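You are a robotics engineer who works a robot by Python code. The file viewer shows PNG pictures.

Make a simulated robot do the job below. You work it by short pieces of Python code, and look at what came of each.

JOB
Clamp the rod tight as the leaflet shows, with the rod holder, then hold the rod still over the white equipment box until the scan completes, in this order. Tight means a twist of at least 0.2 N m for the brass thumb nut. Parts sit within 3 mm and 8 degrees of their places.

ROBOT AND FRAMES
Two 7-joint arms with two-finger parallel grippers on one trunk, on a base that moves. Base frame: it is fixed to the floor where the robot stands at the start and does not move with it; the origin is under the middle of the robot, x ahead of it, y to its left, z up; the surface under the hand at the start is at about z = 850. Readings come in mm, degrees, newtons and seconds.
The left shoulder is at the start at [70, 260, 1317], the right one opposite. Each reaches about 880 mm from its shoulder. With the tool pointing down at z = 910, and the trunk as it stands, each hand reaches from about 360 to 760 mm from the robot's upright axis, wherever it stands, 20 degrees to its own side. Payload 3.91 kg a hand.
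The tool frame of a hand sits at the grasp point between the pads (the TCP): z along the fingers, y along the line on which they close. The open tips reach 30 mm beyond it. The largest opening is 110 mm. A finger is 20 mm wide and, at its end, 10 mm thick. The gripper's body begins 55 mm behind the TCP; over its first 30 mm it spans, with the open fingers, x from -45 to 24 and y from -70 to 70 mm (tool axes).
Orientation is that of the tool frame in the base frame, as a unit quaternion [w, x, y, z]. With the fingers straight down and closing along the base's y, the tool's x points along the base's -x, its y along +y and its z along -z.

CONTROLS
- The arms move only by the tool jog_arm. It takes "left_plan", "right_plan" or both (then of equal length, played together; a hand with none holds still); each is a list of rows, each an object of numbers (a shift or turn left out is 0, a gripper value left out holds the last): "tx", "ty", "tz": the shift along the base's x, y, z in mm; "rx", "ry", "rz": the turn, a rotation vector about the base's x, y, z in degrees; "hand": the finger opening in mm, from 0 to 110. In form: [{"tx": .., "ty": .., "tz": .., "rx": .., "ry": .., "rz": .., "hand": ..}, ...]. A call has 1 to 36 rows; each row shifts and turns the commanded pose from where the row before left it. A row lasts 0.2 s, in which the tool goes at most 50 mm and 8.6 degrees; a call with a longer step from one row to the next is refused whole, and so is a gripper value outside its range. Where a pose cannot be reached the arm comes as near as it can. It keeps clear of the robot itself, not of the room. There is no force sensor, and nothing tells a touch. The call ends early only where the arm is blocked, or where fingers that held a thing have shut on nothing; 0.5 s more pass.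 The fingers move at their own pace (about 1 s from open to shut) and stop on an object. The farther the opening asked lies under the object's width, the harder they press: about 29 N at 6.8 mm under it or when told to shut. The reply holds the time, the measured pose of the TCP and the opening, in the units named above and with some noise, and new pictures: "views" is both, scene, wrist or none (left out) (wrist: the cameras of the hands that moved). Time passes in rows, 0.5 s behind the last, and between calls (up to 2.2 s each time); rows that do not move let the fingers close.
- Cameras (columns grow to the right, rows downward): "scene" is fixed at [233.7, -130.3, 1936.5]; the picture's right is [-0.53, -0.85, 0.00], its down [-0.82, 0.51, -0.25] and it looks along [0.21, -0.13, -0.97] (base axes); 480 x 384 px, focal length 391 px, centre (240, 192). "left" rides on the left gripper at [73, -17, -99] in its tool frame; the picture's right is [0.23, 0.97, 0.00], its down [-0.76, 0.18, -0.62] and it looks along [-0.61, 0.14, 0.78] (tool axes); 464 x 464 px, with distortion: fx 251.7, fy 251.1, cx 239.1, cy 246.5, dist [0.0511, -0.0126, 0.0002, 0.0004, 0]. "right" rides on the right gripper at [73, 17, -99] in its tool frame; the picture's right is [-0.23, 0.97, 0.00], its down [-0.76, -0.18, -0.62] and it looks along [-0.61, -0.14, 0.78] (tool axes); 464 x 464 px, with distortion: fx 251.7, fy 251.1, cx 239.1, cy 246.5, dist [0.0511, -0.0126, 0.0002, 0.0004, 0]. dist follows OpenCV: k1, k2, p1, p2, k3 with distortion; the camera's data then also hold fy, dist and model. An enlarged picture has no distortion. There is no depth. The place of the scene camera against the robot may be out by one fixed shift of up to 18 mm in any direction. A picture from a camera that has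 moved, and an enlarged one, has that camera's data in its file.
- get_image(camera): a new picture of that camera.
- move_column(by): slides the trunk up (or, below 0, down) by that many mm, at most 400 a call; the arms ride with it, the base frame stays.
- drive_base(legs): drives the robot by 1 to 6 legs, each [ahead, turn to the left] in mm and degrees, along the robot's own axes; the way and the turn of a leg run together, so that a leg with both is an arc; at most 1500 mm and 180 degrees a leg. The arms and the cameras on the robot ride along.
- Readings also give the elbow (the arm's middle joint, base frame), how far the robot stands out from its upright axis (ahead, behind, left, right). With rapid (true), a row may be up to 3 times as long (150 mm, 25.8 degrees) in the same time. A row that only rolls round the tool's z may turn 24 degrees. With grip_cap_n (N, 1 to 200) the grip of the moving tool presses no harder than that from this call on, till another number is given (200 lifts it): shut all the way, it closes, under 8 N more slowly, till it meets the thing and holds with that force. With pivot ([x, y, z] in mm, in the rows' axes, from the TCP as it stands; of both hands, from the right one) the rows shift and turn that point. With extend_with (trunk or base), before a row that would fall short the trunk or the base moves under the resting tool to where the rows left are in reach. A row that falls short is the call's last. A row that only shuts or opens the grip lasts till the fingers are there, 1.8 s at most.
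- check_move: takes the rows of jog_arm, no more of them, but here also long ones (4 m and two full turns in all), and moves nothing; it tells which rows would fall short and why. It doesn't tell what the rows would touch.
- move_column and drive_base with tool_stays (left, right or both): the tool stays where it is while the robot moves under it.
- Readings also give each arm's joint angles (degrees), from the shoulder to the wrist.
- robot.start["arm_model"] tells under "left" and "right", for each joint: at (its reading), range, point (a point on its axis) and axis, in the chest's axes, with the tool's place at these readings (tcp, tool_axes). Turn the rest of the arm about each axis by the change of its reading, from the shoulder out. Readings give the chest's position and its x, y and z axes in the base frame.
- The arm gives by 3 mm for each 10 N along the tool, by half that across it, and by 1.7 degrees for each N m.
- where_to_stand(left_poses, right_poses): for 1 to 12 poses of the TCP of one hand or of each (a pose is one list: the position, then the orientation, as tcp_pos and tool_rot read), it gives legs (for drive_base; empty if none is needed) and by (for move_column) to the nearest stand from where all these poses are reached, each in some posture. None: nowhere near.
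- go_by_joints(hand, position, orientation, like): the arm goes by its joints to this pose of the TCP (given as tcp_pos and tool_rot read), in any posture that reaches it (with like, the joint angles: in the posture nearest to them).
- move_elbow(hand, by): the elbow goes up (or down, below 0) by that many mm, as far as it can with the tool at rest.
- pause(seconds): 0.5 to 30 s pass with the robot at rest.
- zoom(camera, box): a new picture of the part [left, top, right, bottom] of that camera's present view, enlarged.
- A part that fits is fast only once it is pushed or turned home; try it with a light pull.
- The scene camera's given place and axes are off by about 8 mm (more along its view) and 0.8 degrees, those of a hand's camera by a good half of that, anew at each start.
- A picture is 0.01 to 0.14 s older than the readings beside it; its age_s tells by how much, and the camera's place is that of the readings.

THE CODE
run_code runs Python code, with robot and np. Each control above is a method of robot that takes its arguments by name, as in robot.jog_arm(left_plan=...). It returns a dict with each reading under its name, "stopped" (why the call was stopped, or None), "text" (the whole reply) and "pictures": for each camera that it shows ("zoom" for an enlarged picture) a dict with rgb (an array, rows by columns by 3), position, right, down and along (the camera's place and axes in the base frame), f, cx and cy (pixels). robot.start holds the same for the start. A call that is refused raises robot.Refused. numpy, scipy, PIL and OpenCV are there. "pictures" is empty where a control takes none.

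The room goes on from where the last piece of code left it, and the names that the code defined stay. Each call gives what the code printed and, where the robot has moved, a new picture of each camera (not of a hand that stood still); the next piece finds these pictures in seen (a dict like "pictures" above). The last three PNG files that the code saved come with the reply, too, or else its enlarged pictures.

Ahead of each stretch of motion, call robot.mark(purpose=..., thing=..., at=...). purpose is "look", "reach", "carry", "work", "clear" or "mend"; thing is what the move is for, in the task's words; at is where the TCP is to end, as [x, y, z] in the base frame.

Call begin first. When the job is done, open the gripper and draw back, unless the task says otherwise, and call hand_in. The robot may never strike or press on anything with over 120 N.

Request:
begin()

```text
The code runs in /workdir/runs/start0.
time: 0.0
left_tcp_pos: [317.2, -14.6, 1101.8]
left_tool_rot: [0.0, 0.0, 1.0, 0.0]
left_gripper_width: 110.1
left_joint angles: [115.3, -7.6, -103.1, 125.7, -62.1, 11.0, -136.8]
left_elbow: [407.3, 178.9, 1468.5]
right_tcp_pos: [337.0, -489.8, 1140.4]
right_tool_rot: [0.0, 0.0, 1.0, 0.0]
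right_gripper_width: 109.9
right_joint angles: [-13.1, 134.6, -12.2, 129.8, -41.2, 16.9, 137.9]
right_elbow: [158.1, -529.1, 1562.2]
trunk travel left (down, up): [-827.0, 113.0]
robot x, y, heading: [4.1, 0.2, 0.3]
stands out: [492.0, 284.0, 324.0, 615.0]
chest position: [0.1, -0.4, 1316.1]
chest axes: [[1.0, 0.0, -0.0001], [0.0, 1.0, 0.0002], [0.0001, -0.0002, 1.0]]
at 0 s; pictures: scene, right, left
```

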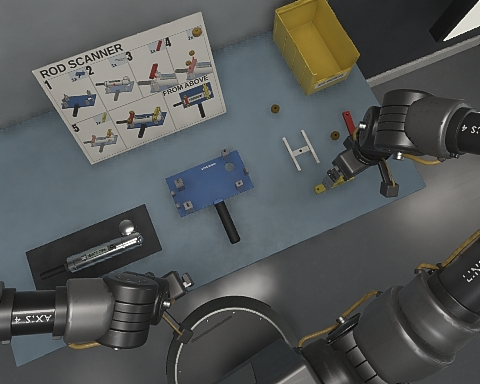

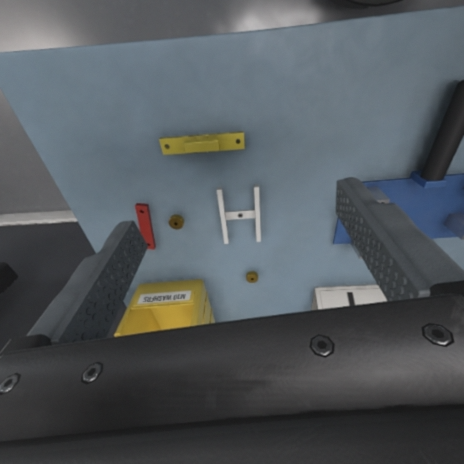

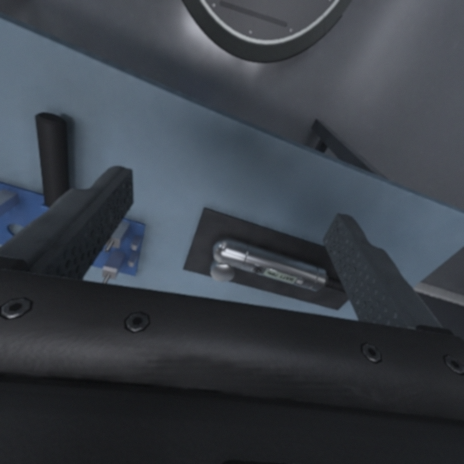

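```python
from PIL import Image
import cv2
def Z(cam, box, name):
    r = robot.zoom(camera=cam, box=box)
    p = r['pictures']['zoom']
    Image.fromarray(p['rgb']).save(name)
    return p
p=Z('scene',[25,5,235,173],'a.png')
print(p['rgb'].shape, {k:v for k,v in p.items() if k!='rgb'})
print(robot.start.keys())
print(robot.start['arm_model'])
print(robot.start['text'])
```

```text
(384, 480, 3) {'position': array([ 233.7, -130.3, 1936.5]), 'right': array([-0.5301, -0.8479,  0.    ]), 'down': array([-0.8206,  0.513 , -0.2517]), 'along': array([ 0.2134, -0.1334, -0.9678]), 'f': 894.2, 'cx': 491.4, 'cy': 427.4, 'age_s': 0.066}
dict_keys(['stopped', 'text', 'time', 'left_tcp_pos', 'left_tool_rot', 'left_gripper_width', 'left_joint angles', 'left_elbow', 'right_tcp_pos', 'right_tool_rot', 'right_gripper_width', 'right_joint angles', 'right_elbow', 'trunk travel left (down, up)', 'robot x, y, heading', 'stands out', 'chest position', 'chest axes', 'pictures', 'arm_model'])
{'left': {'at': [115.3, -7.62, -103.15, 125.75, -62.12, 11.04, -136.8], 'range': [[-66.0, 170.0], [-23.0, 147.0], [-147.0, 147.0], [2.0, 144.0], [-84.0, 84.0], [-115.0, 115.0], [-172.0, 172.0]], 'point': [[69.8, 188.1, 0.0], [69.8, 260.5, 0.0], [171.5, 245.4, 48.1], [408.3, 180.4, 152.3], [305.3, -4.3, 51.7], [316.2, -14.4, -24.4], [316.2, -14.4, -79.4]], 'axis': [[0.0, -1.0, 0.0002], [-0.4275, 0.0002, 0.904], [-0.896, 0.1324, -0.4238], [0.4436, 0.2252, -0.8675], [-0.7159, 0.6714, -0.1917], [0.6841, 0.7294, 0.0002], [-0.0003, 0.0001, 1.0]], 'slides': [False, False, False, False, False, False, False], 'tcp': [316.2, -14.4, -214.4], 'tool_axes': [[-1.0, -0.0007, -0.0003], [-0.0007, 1.0, -0.0001], [0.0003, -0.0001, -1.0]]}, 'right': {'at': [-13.1, 134.59, -12.16, 129.8, -41.19, 16.85, 137.89], 'range': [[-66.0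, 170.0], [-23.0, 147.0], [-147.0, 147.0], [2.0, 144.0], [-84.0, 84.0], [-115.0, 115.0], [-172.0, 172.0]], 'point': [[69.8, -187.5, 0.1], [69.8, -259.8, 0.1], [87.9, -340.7, 77.8], [158.5, -533.8, 247.6], [320.6, -474.4, 89.5], [337.3, -489.4, 15.3], [337.3, -489.5, -39.7]], 'axis': [[0.0, -1.0, 0.0002], [-0.974, 0.0001, 0.2265], [0.159, -0.712, 0.684], [0.3628, 0.6864, 0.6302], [0.7099, -0.6417, 0.2903], [0.6706, 0.7418, 0.0], [0.0003, -0.0003, -1.0]], 'slides': [False, False, False, False, False, False, False], 'tcp': [337.3, -489.5, -174.7], 'tool_axes': [[-1.0, 0.0001, -0.0003], [0.0001, 1.0, -0.0003], [0.0003, -0.0003, -1.0]]}}
time: 0.0
left_tcp_pos: [317.2, -14.6, 1101.8]
left_tool_rot: [0.0, 0.0, 1.0, 0.0]
left_gripper_width: 110.1
left_joint angles: [115.3, -7.6, -103.1, 125.7, -62.1, 11.0, -136.8]
left_elbow: [407.3, 178.9, 1468.5]
right_tcp_pos: [337.0, -489.8, 1140.4]
right_tool_rot: [0.0, 0.0, 1.0, 0.0]
right_gripper_width: 109.9
right_joint angles: [-13.1, 134.6, -12.2, 129.8, -41.2, 16.9, 137.9]
right_elbow: [158.1, -529.1, 1562.2]
trunk travel left (down, up): [-827.0, 113.0]
robot x, y, heading: [4.1, 0.2, 0.3]
stands out: [492.0, 284.0, 324.0, 615.0]
chest position: [0.1, -0.4, 1316.1]
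chest axes: [[1.0, 0.0, -0.0001], [0.0, 1.0, 0.0002], [0.0001, -0.0002, 1.0]]
at 0 s; pictures: a.png
```

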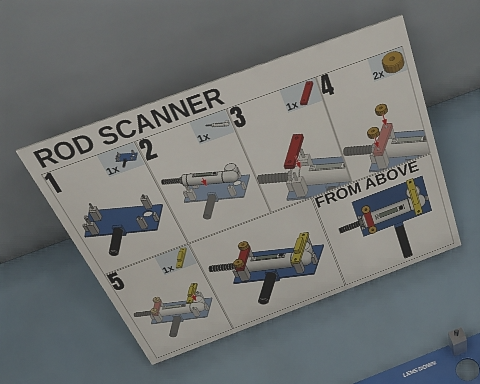

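```python
def ZZ(cam, boxes, name, cols=2, up=1.5):
    ims=[]
    for b in boxes:
        r=robot.zoom(camera=cam, box=b); p=r['pictures']['zoom']
        im=p['rgb']
        ims.append(cv2.resize(im,None,fx=up,fy=up,interpolation=cv2.INTER_CUBIC))
    h=max(i.shape[0] for i in ims); w=max(i.shape[1] for i in ims)
    rows=(len(ims)+cols-1)//cols
    out=np.zeros((rows*h,cols*w,3),np.uint8)
    for k,i in enumerate(ims):
        out[(k//cols)*h:(k//cols)*h+i.shape[0],(k%cols)*w:(k%cols)*w+i.shape[1]]=i
    Image.fromarray(out).save(name)
def B(cx,cy,w,asp=0.8): 
    return [int(cx-w/2),int(cy-w*asp/2),int(cx+w/2),int(cy+w*asp/2)]
ZZ('scene',[B(75,95,70),B(115,82,70),B(152,70,70),B(190,55,70)],'a.png')
ZZ('scene',[B(100,135,70),B(145,122,70),B(195,98,70),B(145,118,50)],'b.png')
```

```text
at 0 s; pictures: a.png, b.png
```

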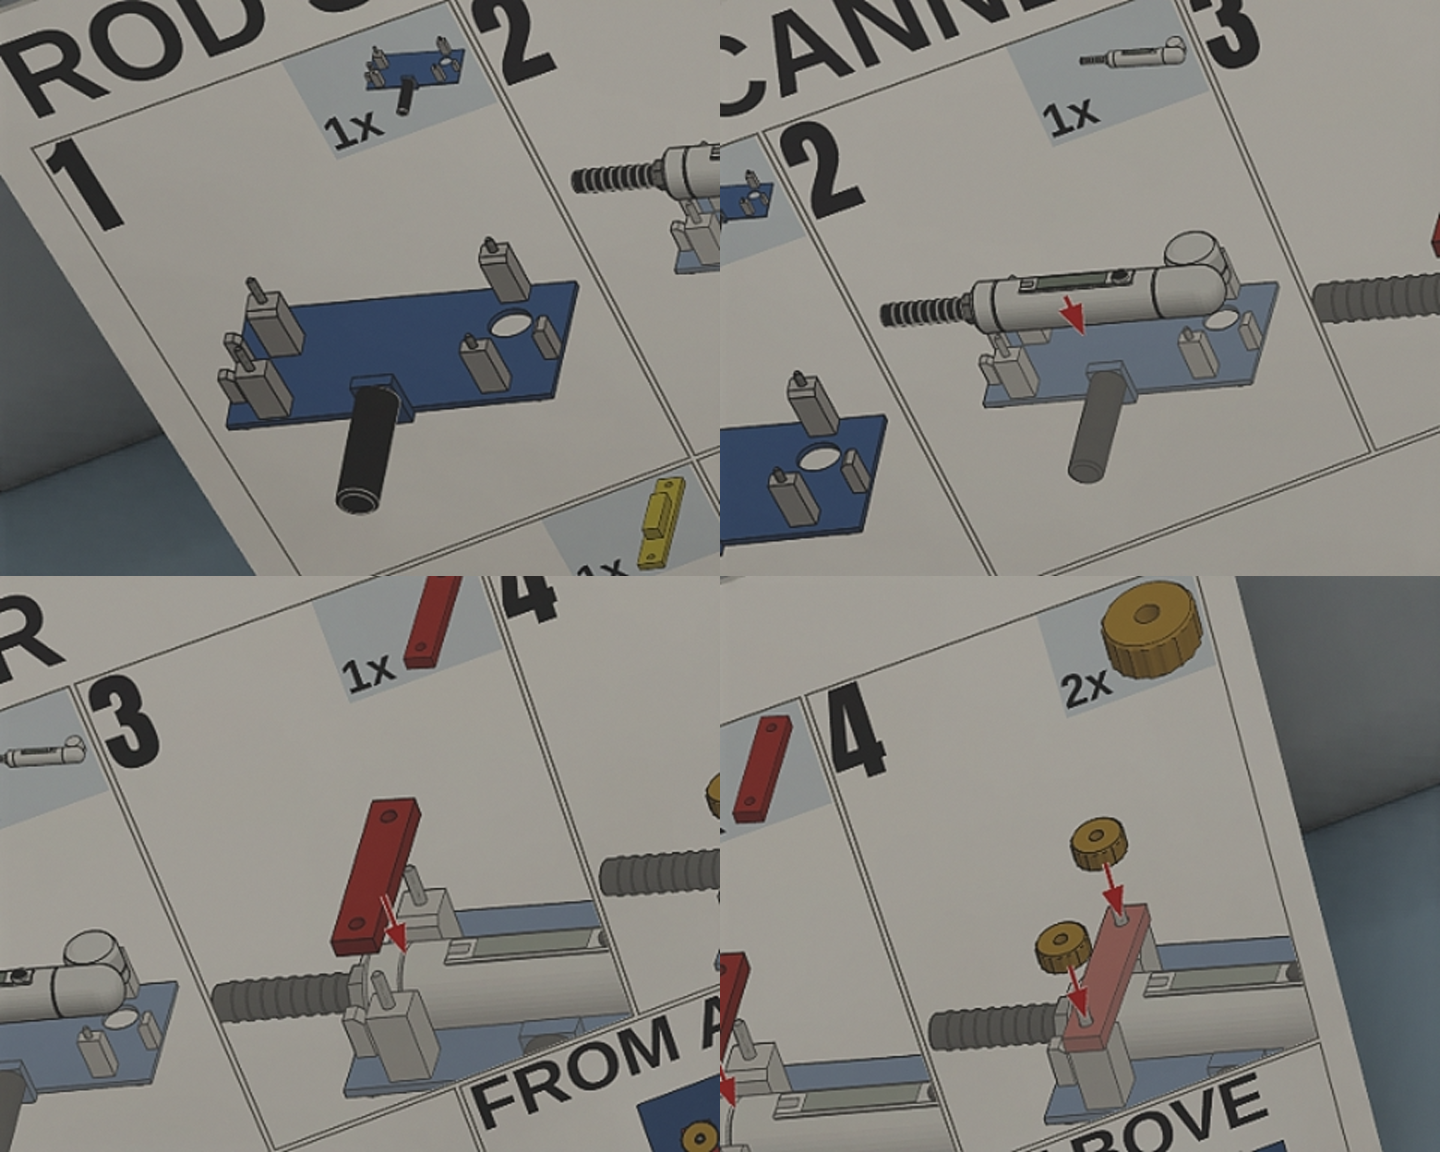

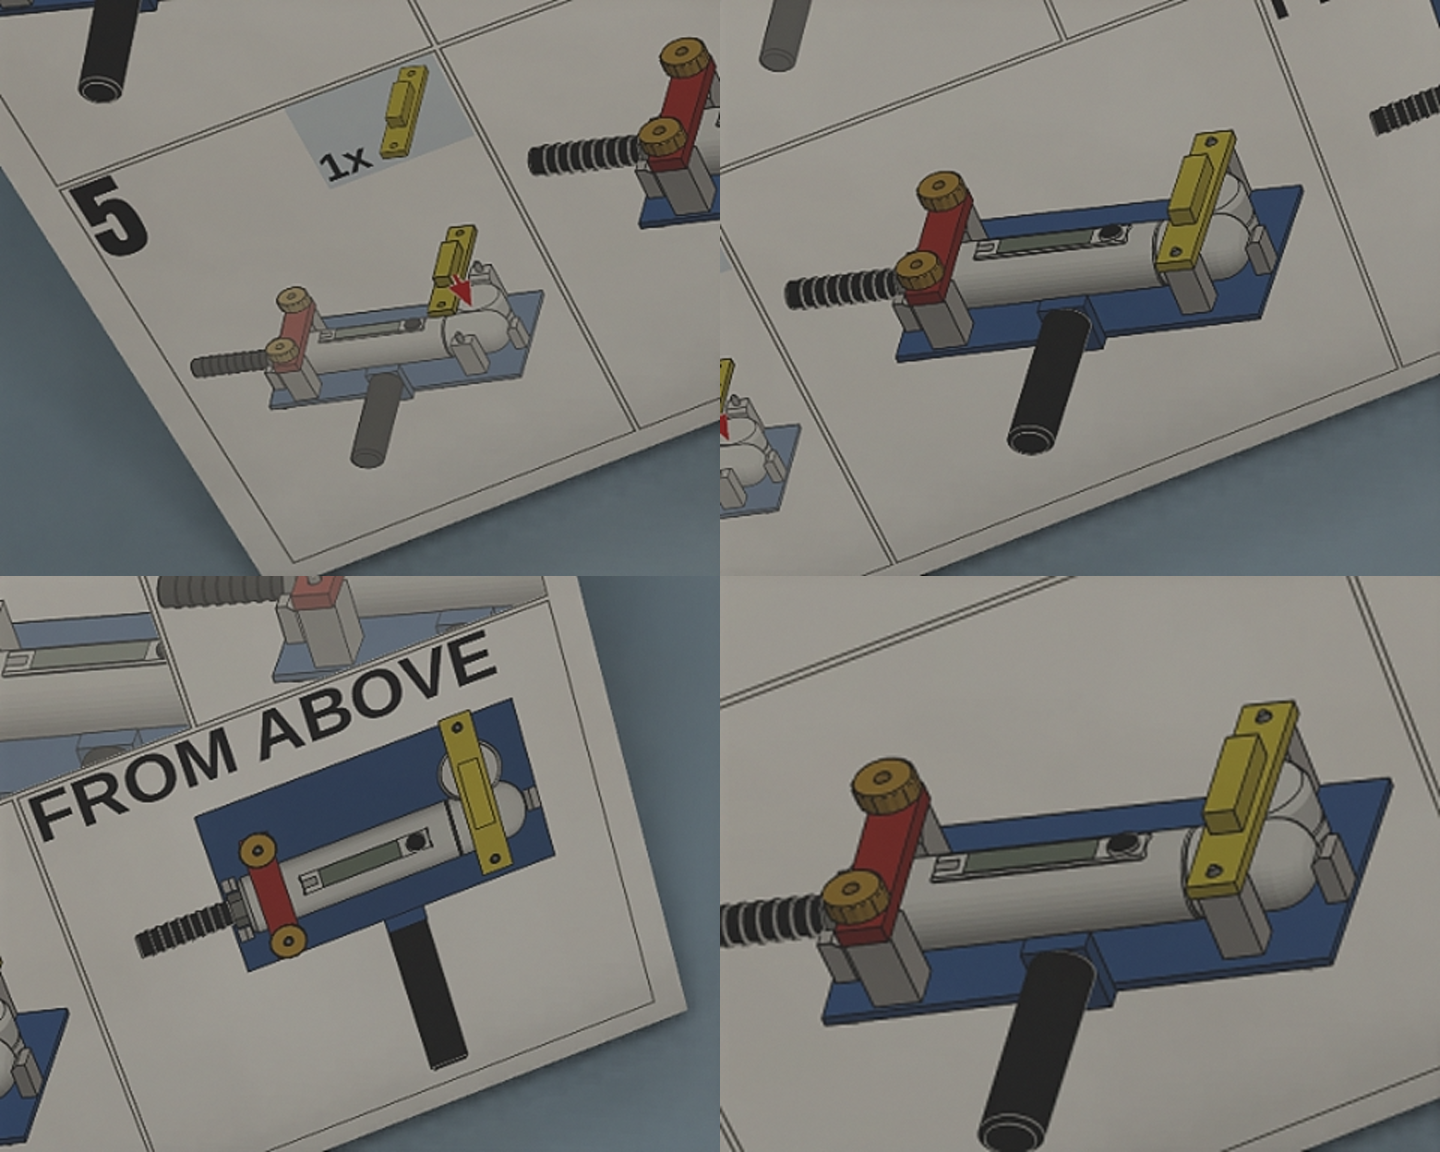

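```python
ZZ('scene',[B(208,195,130),B(95,250,150),B(320,150,130),B(320,50,130)],'a.png')
ZZ('scene',[B(185,195,60),B(230,170,60),B(125,240,60),B(70,262,70)],'b.png')
ZZ('right',[[120,110,290,280],[280,230,420,370],[100,250,240,390],[324,70,464,280]],'c.png')
```

```text
Traceback (most recent call last):
  File "code3", line 1, in <module>
    ZZ('scene',[B(208,195,130),B(95,250,150),B(320,150,130),B(320,50,130)],'a.png')
    ~~^^^^^^^^^^^^^^^^^^^^^^^^^^^^^^^^^^^^^^^^^^^^^^^^^^^^^^^^^^^^^^^^^^^^^^^^^^^^^
  File "code2", line 4, in ZZ
    r=robot.zoom(camera=cam, box=b); p=r['pictures']['zoom']
Refused: -2 is not a number from 0 to 384
at 0 s; pictures: 011_zoom.png, 012_zoom.png, 013_zoom.png
```

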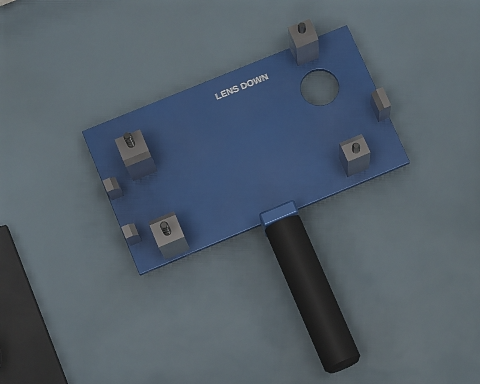

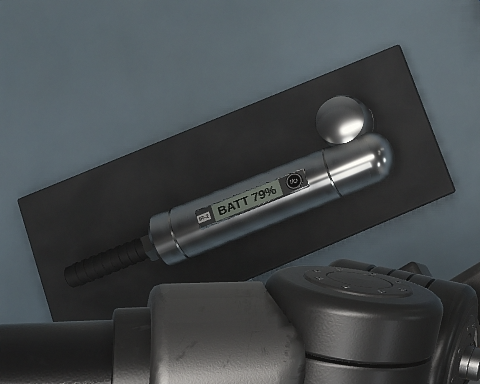

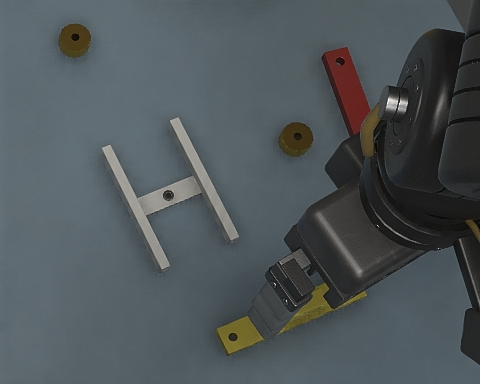

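```python
ZZ('scene',[B(185,195,60),B(230,170,60),B(125,240,60),B(70,262,70)],'a.png')
ZZ('right',[[120,110,290,280],[280,230,420,370],[100,250,240,390],[264,70,464,280]],'b.png')
ZZ('scene',[[260,0,390,104],[380,0,480,80],[0,0,480,384],[280,120,340,175]],'c.png')
```

```text
at 0 s; pictures: a.png, b.png, c.png
```

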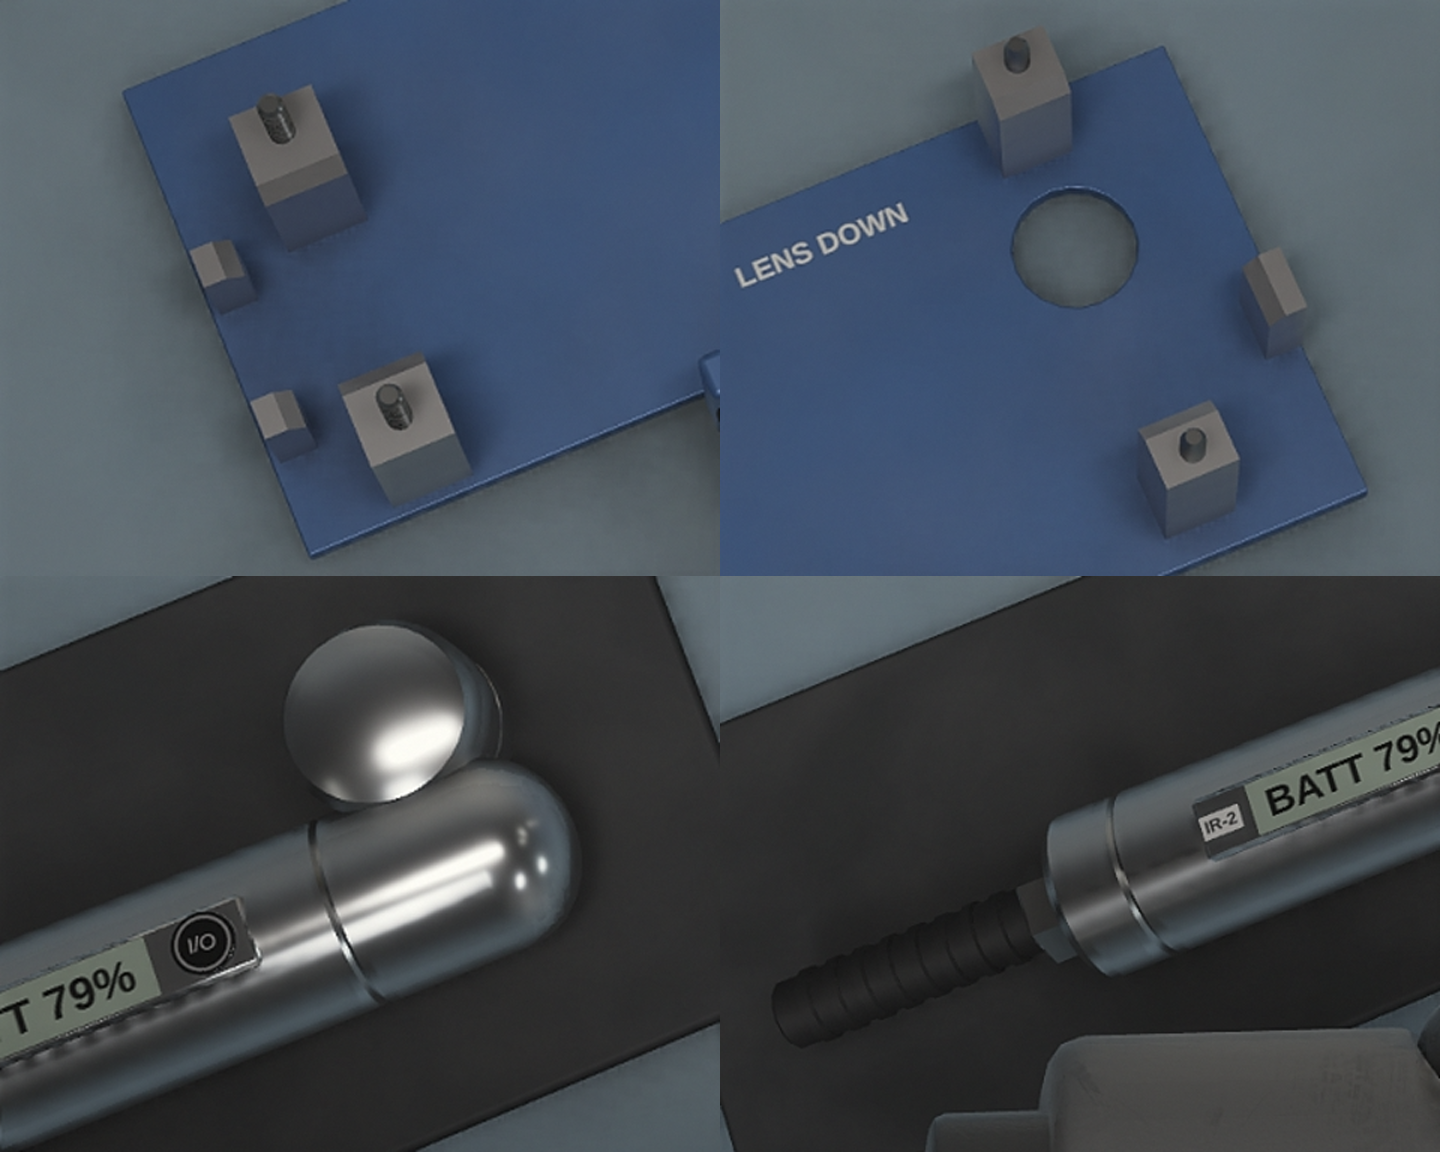

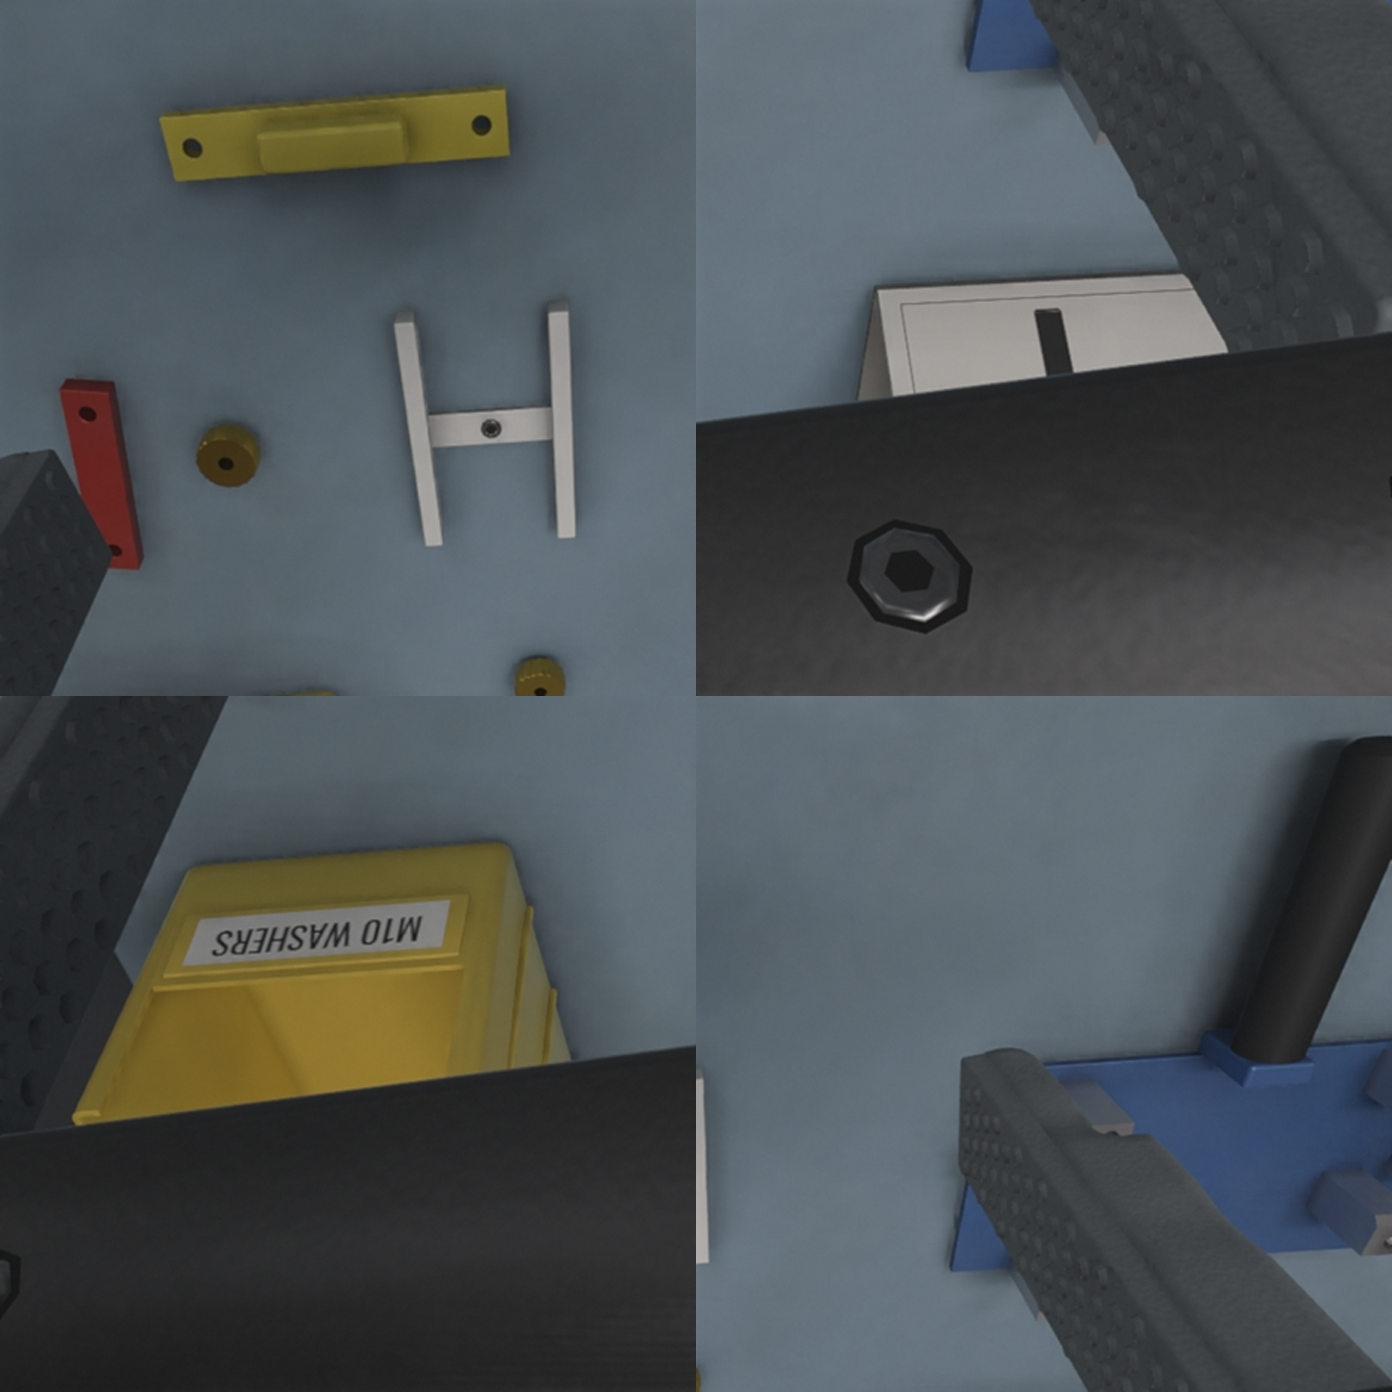

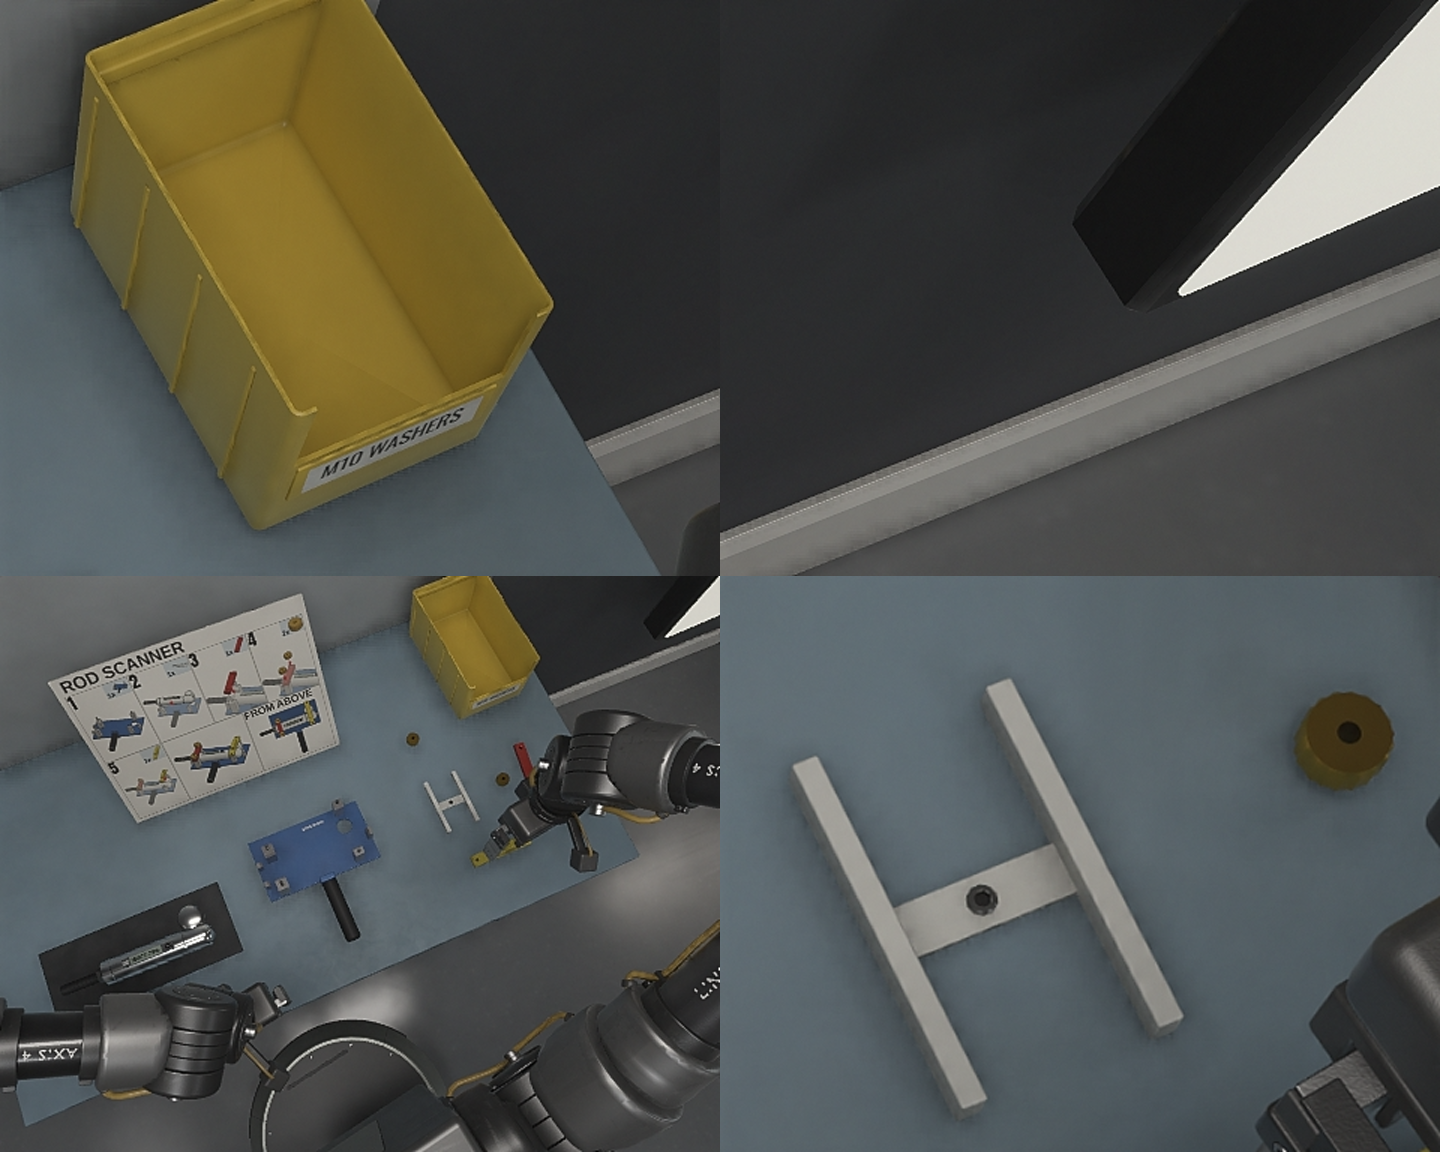

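```python
ZZ('left',[[0,0,464,464],[324,170,464,330],[190,200,350,330],[0,90,170,300]],'a.png')
ZZ('right',[[0,0,464,464],[0,150,160,310]],'b.png')
ZZ('scene',[[0,100,120,200],[0,270,140,384],[150,270,330,384],[360,140,480,260]],'c.png')
```

```text
at 0 s; pictures: a.png, b.png, c.png
```

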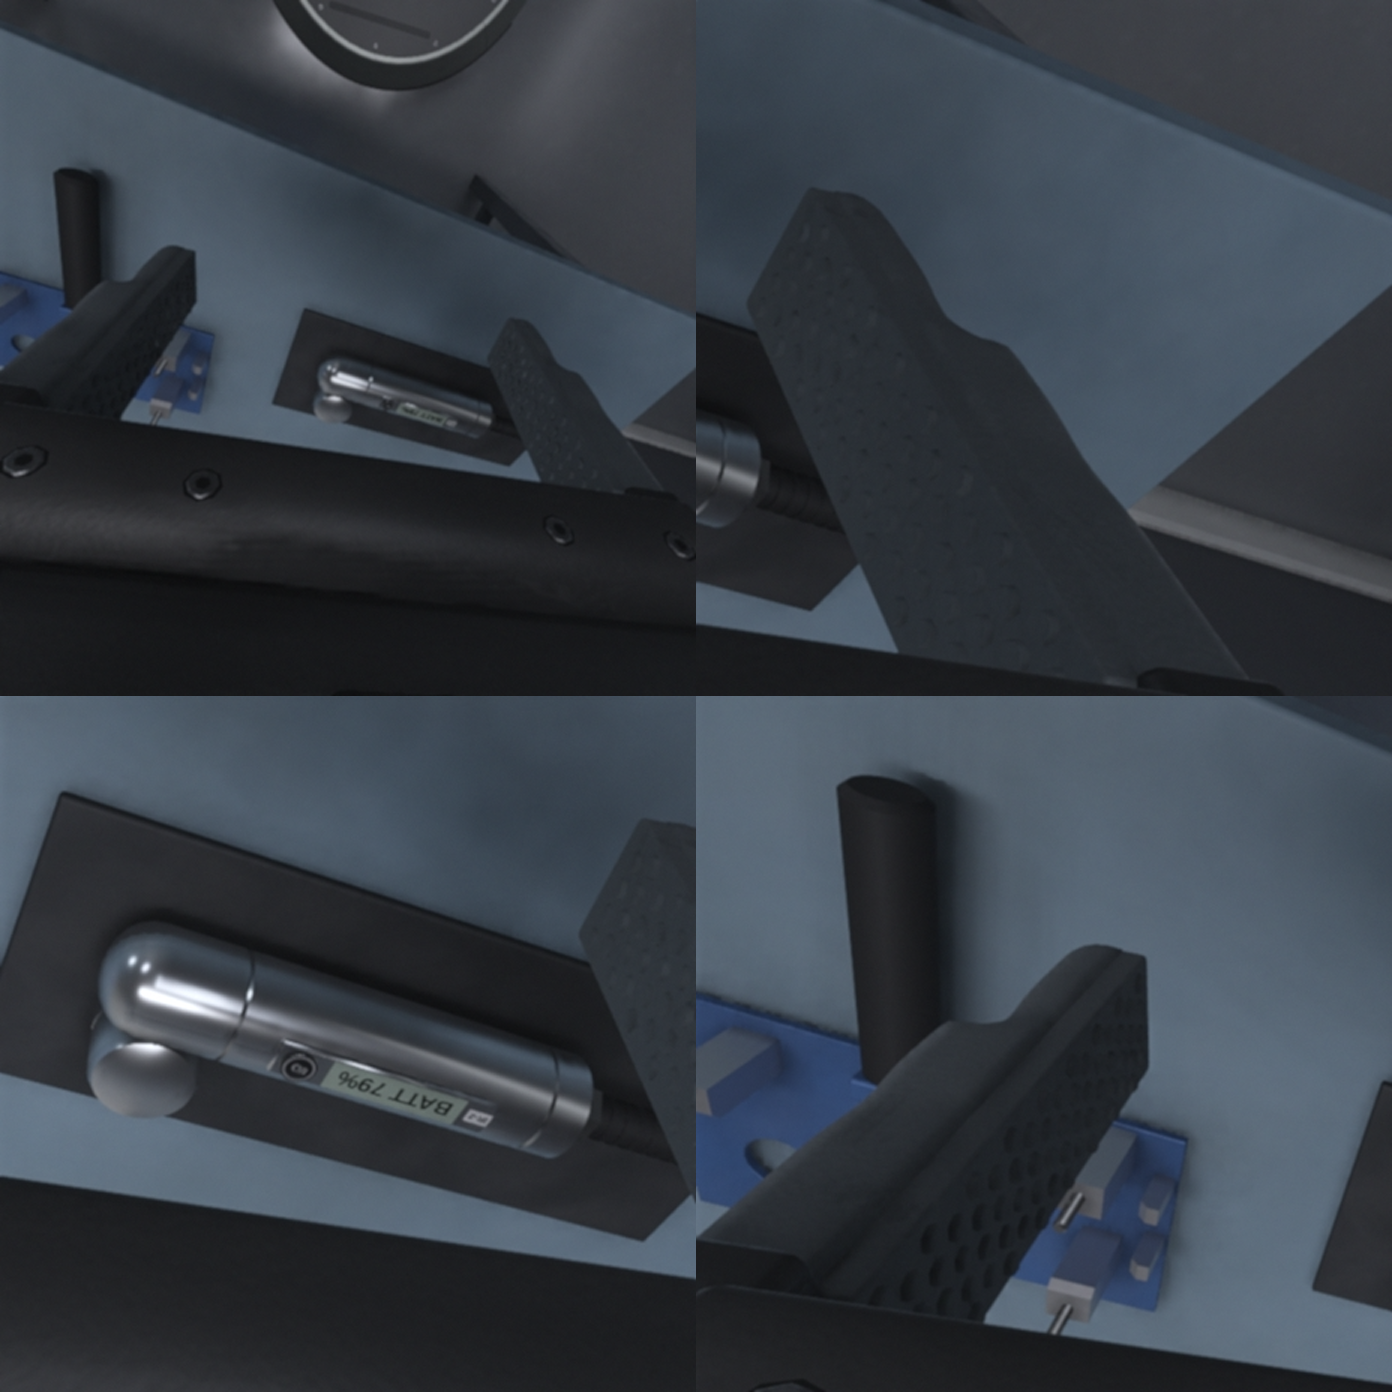

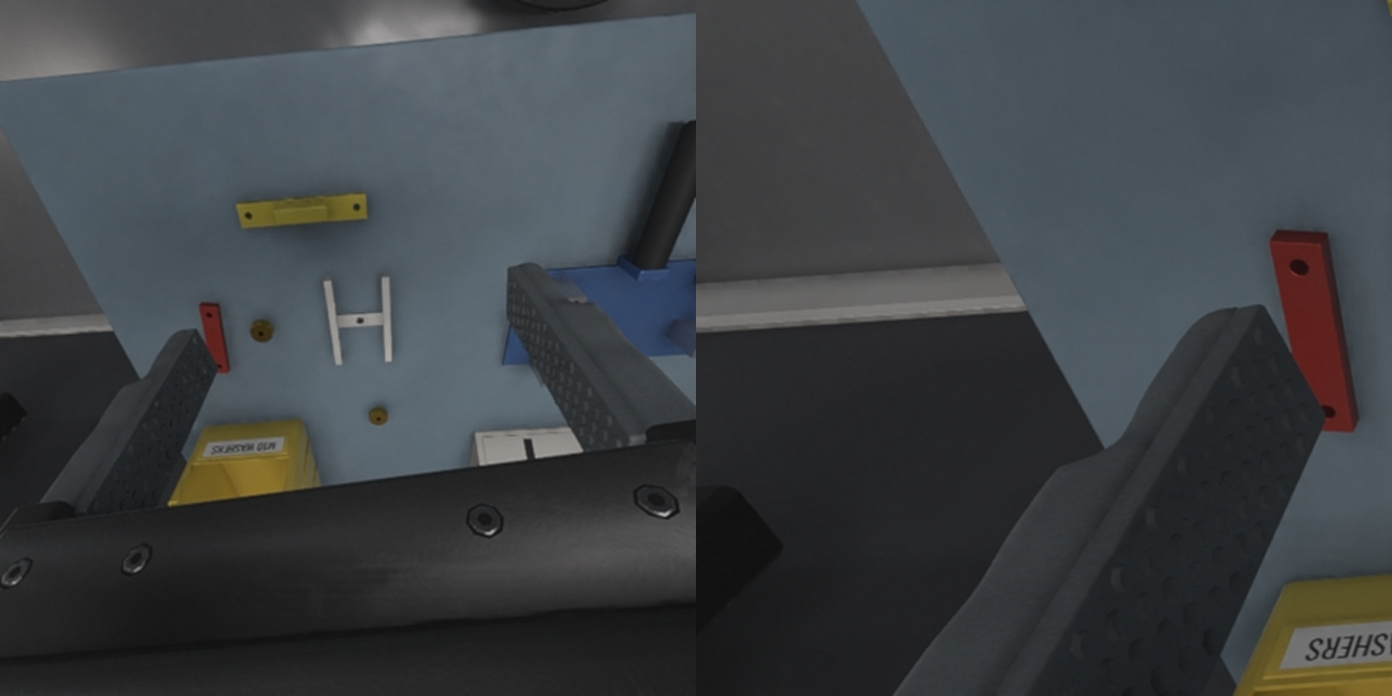

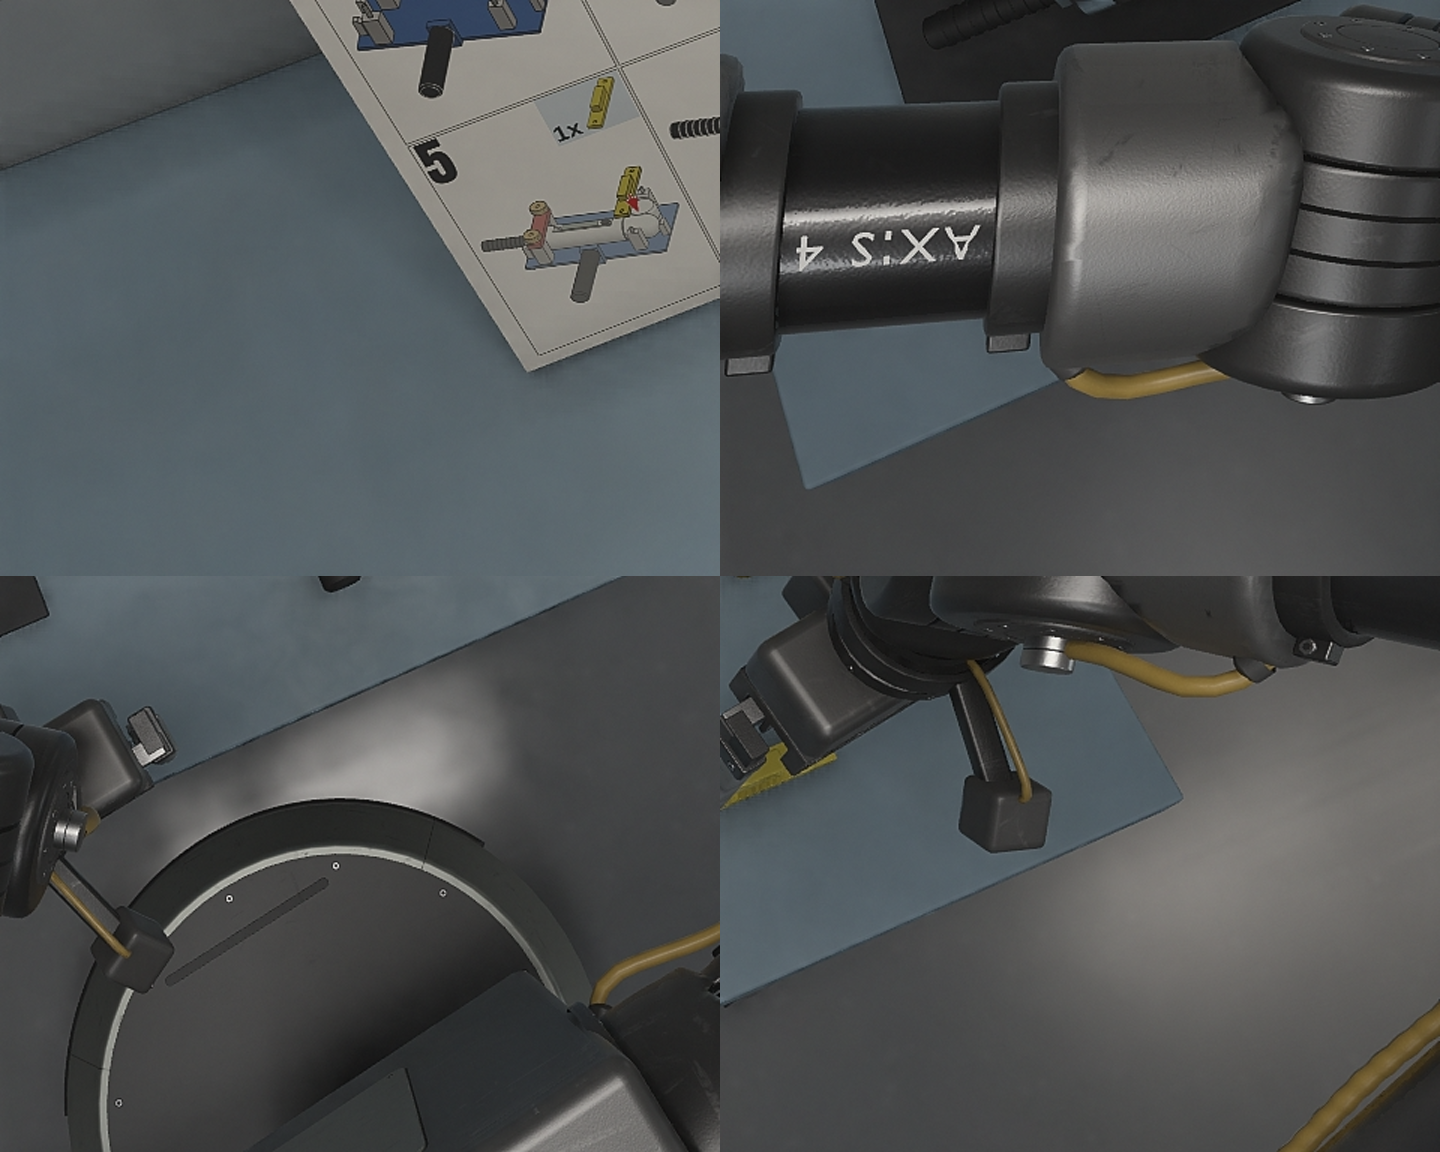

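```python
from scipy.spatial.transform import Rotation as Rot
from scipy.optimize import least_squares
def ray(p,u,v):
    fy=p.get('fy',p['f'])
    if 'dist' in p and p['dist'] is not None:
        K=np.array([[p['f'],0,p['cx']],[0,fy,p['cy']],[0,0,1]])
        x,y=cv2.undistortPoints(np.array([[[u,v]]],float),K,np.array(p['dist'],float))[0,0]
    else:
        x=(u-p['cx'])/p['f']; y=(v-p['cy'])/fy
    d=np.array(p['right'])*x+np.array(p['down'])*y+np.array(p['along'])
    return np.array(p['position'],float), d/np.linalg.norm(d)
def onz(p,u,v,z):
    o,d=ray(p,u,v); return o+d*(z-o[2])/d[2]
S0=robot.start['pictures']
for c in S0: print(c,{k:v for k,v in S0[c].items() if k!='rgb'})
np.set_printoptions(precision=1,suppress=True,linewidth=160)
s=S0['scene']
for n,(u,v,z) in dict(h1=(165,178,855),h2=(237,150,855),h3=(254,187,855),h4=(181,217,855),hend=(236,242,865),rodtip=(142,237,870),rodend=(68,266,870),tail=(41,276,870),nut1=(275,109,860),nut2=(335,135,860),red=(346,112,858),H=(300,151,855),yel=(316,190,855),tc1=(17,367,850),tc2=(427,187,850),leaf1=(92,165,850),leaf2=(227,112,850),bin=(308,96,850),base1=(365,78,0),base2=(480,42,0)).items():
    print(n,onz(s,u,v,z))
print(ray(s,445,40))
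r=robot.zoom(camera='right',box=[120,110,290,280]); print(r['text']); print({k:v for k,v in r['pictures']['zoom'].items() if k!='rgb'}); print(r.keys())
```

```text
scene {'position': array([ 233.7, -130.3, 1936.5]), 'right': array([-0.5301, -0.8479,  0.    ]), 'down': array([-0.8206,  0.513 , -0.2517]), 'along': array([ 0.2134, -0.1334, -0.9678]), 'f': 391.2, 'cx': 240.0, 'cy': 192.0, 'age_s': 0.066}
right {'position': array([ 263.7, -472.9, 1241.3]), 'right': array([ 0.2276,  0.9737, -0.0011]), 'down': array([ 0.7616, -0.1773,  0.6232]), 'along': array([ 0.6067, -0.1427, -0.782 ]), 'f': 251.7, 'cx': 239.1, 'cy': 246.5, 'fy': 251.1, 'dist': array([ 0.0511, -0.0126,  0.0002,  0.0004,  0.    ]), 'model': 'radial', 'age_s': 0.047}
left {'position': array([ 244.2,  -32.2, 1202. ]), 'right': array([-2.281e-01,  9.737e-01, -1.000e-04]), 'down': array([0.7616, 0.1785, 0.6229]), 'along': array([ 0.6064,  0.1419, -0.7824]), 'f': 251.7, 'cx': 239.1, 'cy': 246.5, 'fy': 251.1, 'dist': array([ 0.0511, -0.0126,  0.0002,  0.0004,  0.    ]), 'model': 'radial', 'age_s': 0.05}
h1 [ 622.2 -118.1  855. ]
h2 [ 585.  -339.5  855. ]
h3 [ 463.5 -321.2  855. ]
h4 [ 498.5 -100.3  855. ]
hend [ 355.8 -193.7  865. ]
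rodtip [503.1  17.4 870. ]
rodend [539.6 223.1 870. ]
tail [554.  295.6 870. ]
nut1 [ 634.1 -504.8  860. ]
nut2 [ 469.8 -609.   860. ]
red [ 513.3 -681.2  858. ]
H [ 484.3 -494.7  855. ]
yel [ 361.9 -466.8  855. ]
tc1 [383.  452.4 850. ]
tc2 [ 200.5 -744.5  850. ]
leaf1 [771.7  43.4 850. ]
leaf2 [ 706.6 -379.5  850. ]
bin [ 620.6 -618.   850. ]
base1 [  846.7 -1329.3     0. ]
base2 [  684.5 -2020.1     0. ]
(array([ 233.7, -130.3, 1936.5]), array([ 0.2, -0.7, -0.7]))
2.75 times; it has an f, cx and cy of its own
{'position': array([ 263.7, -472.9, 1241.3]), 'right': array([ 0.2,  1. , -0. ]), 'down': array([ 0.8, -0.2,  0.6]), 'along': array([ 0.6, -0.1, -0.8]), 'f': 693.1, 'cx': 324.3, 'cy': 371.5, 'age_s': 0.047}
dict_keys(['stopped', 'text', '2.75 times; it has an f, cx and cy of its own', 'pictures'])
at 0 s; pictures: 036_zoom.png
```

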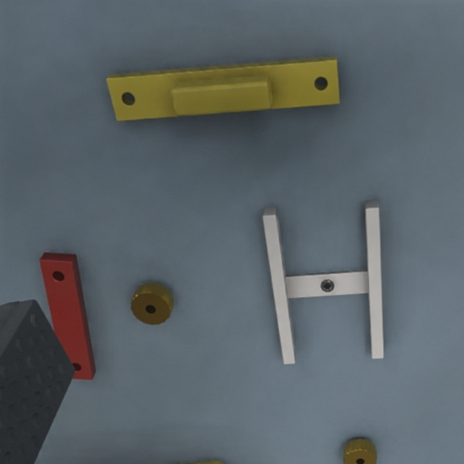

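```python
def proj(p,X):
    X=np.asarray(X,float); d=X-np.array(p['position'])
    zc=d@np.array(p['along']); x=d@np.array(p['right'])/zc; y=d@np.array(p['down'])/zc
    if p.get('dist') is not None:
        k1,k2,p1,p2,k3=p['dist']; r2=x*x+y*y; s=1+k1*r2+k2*r2*r2
        bad=r2>3
        x,y=x*s+2*p1*x*y+p2*(r2+2*x*x), y*s+p1*(r2+2*y*y)+2*p2*x*y
        zc=np.where(bad,-1,zc)
    u=p['f']*x+p['cx']; v=p.get('fy',p['f'])*y+p['cy']
    u=np.where(zc>0,u,-1e4); v=np.where(zc>0,v,-1e4)
    return np.stack([u,v],-1)
def top(p,z,xr,yr,s,grid=None,gain=1.0):
    xs=np.arange(xr[1],xr[0],-1/s); ys=np.arange(yr[1],yr[0],-1/s)
    X,Y=np.meshgrid(xs,ys,indexing='ij')
    uv=proj(p,np.stack([X,Y,np.full_like(X,z)],-1)).astype(np.float32)
    im=cv2.remap(p['rgb'],uv[...,0],uv[...,1],cv2.INTER_CUBIC)
    im=np.clip(im.astype(float)*gain,0,255).astype(np.uint8)
    if grid:
        ov=im.copy()
        for x in np.arange(np.ceil(xr[0]/grid)*grid,xr[1],grid):
            r=int(round((xr[1]-x)*s)); cv2.line(ov,(0,r),(im.shape[1],r),(0,255,0),1); cv2.putText(im,str(int(x)),(0,r),0,0.4,(255,255,0),1);cv2.putText(ov,str(int(x)),(0,r),0,0.4,(255,255,0),1)
        for y in np.arange(np.ceil(yr[0]/grid)*grid,yr[1],grid):
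            c=int(round((yr[1]-y)*s)); cv2.line(ov,(c,0),(c,im.shape[0]),(0,255,0),1); cv2.putText(im,str(int(y)),(c,10),0,0.4,(255,255,0),1);cv2.putText(ov,str(int(y)),(c,10),0,0.4,(255,255,0),1)
        im=cv2.addWeighted(im,0.75,ov,0.25,0)
    return im
def sv(im,n): Image.fromarray(im).save(n)
sv(np.vstack([top(S0[c],850,(100,1100),(-900,700),0.5,100) for c in ['scene','left']]),'a.png')
sv(np.vstack([top(S0[c],0,(-1000,1500),(-2000,2000),0.18,500) for c in ['scene','left','right']]),'b.png')
```

```text
at 0 s; pictures: a.png, b.png
```

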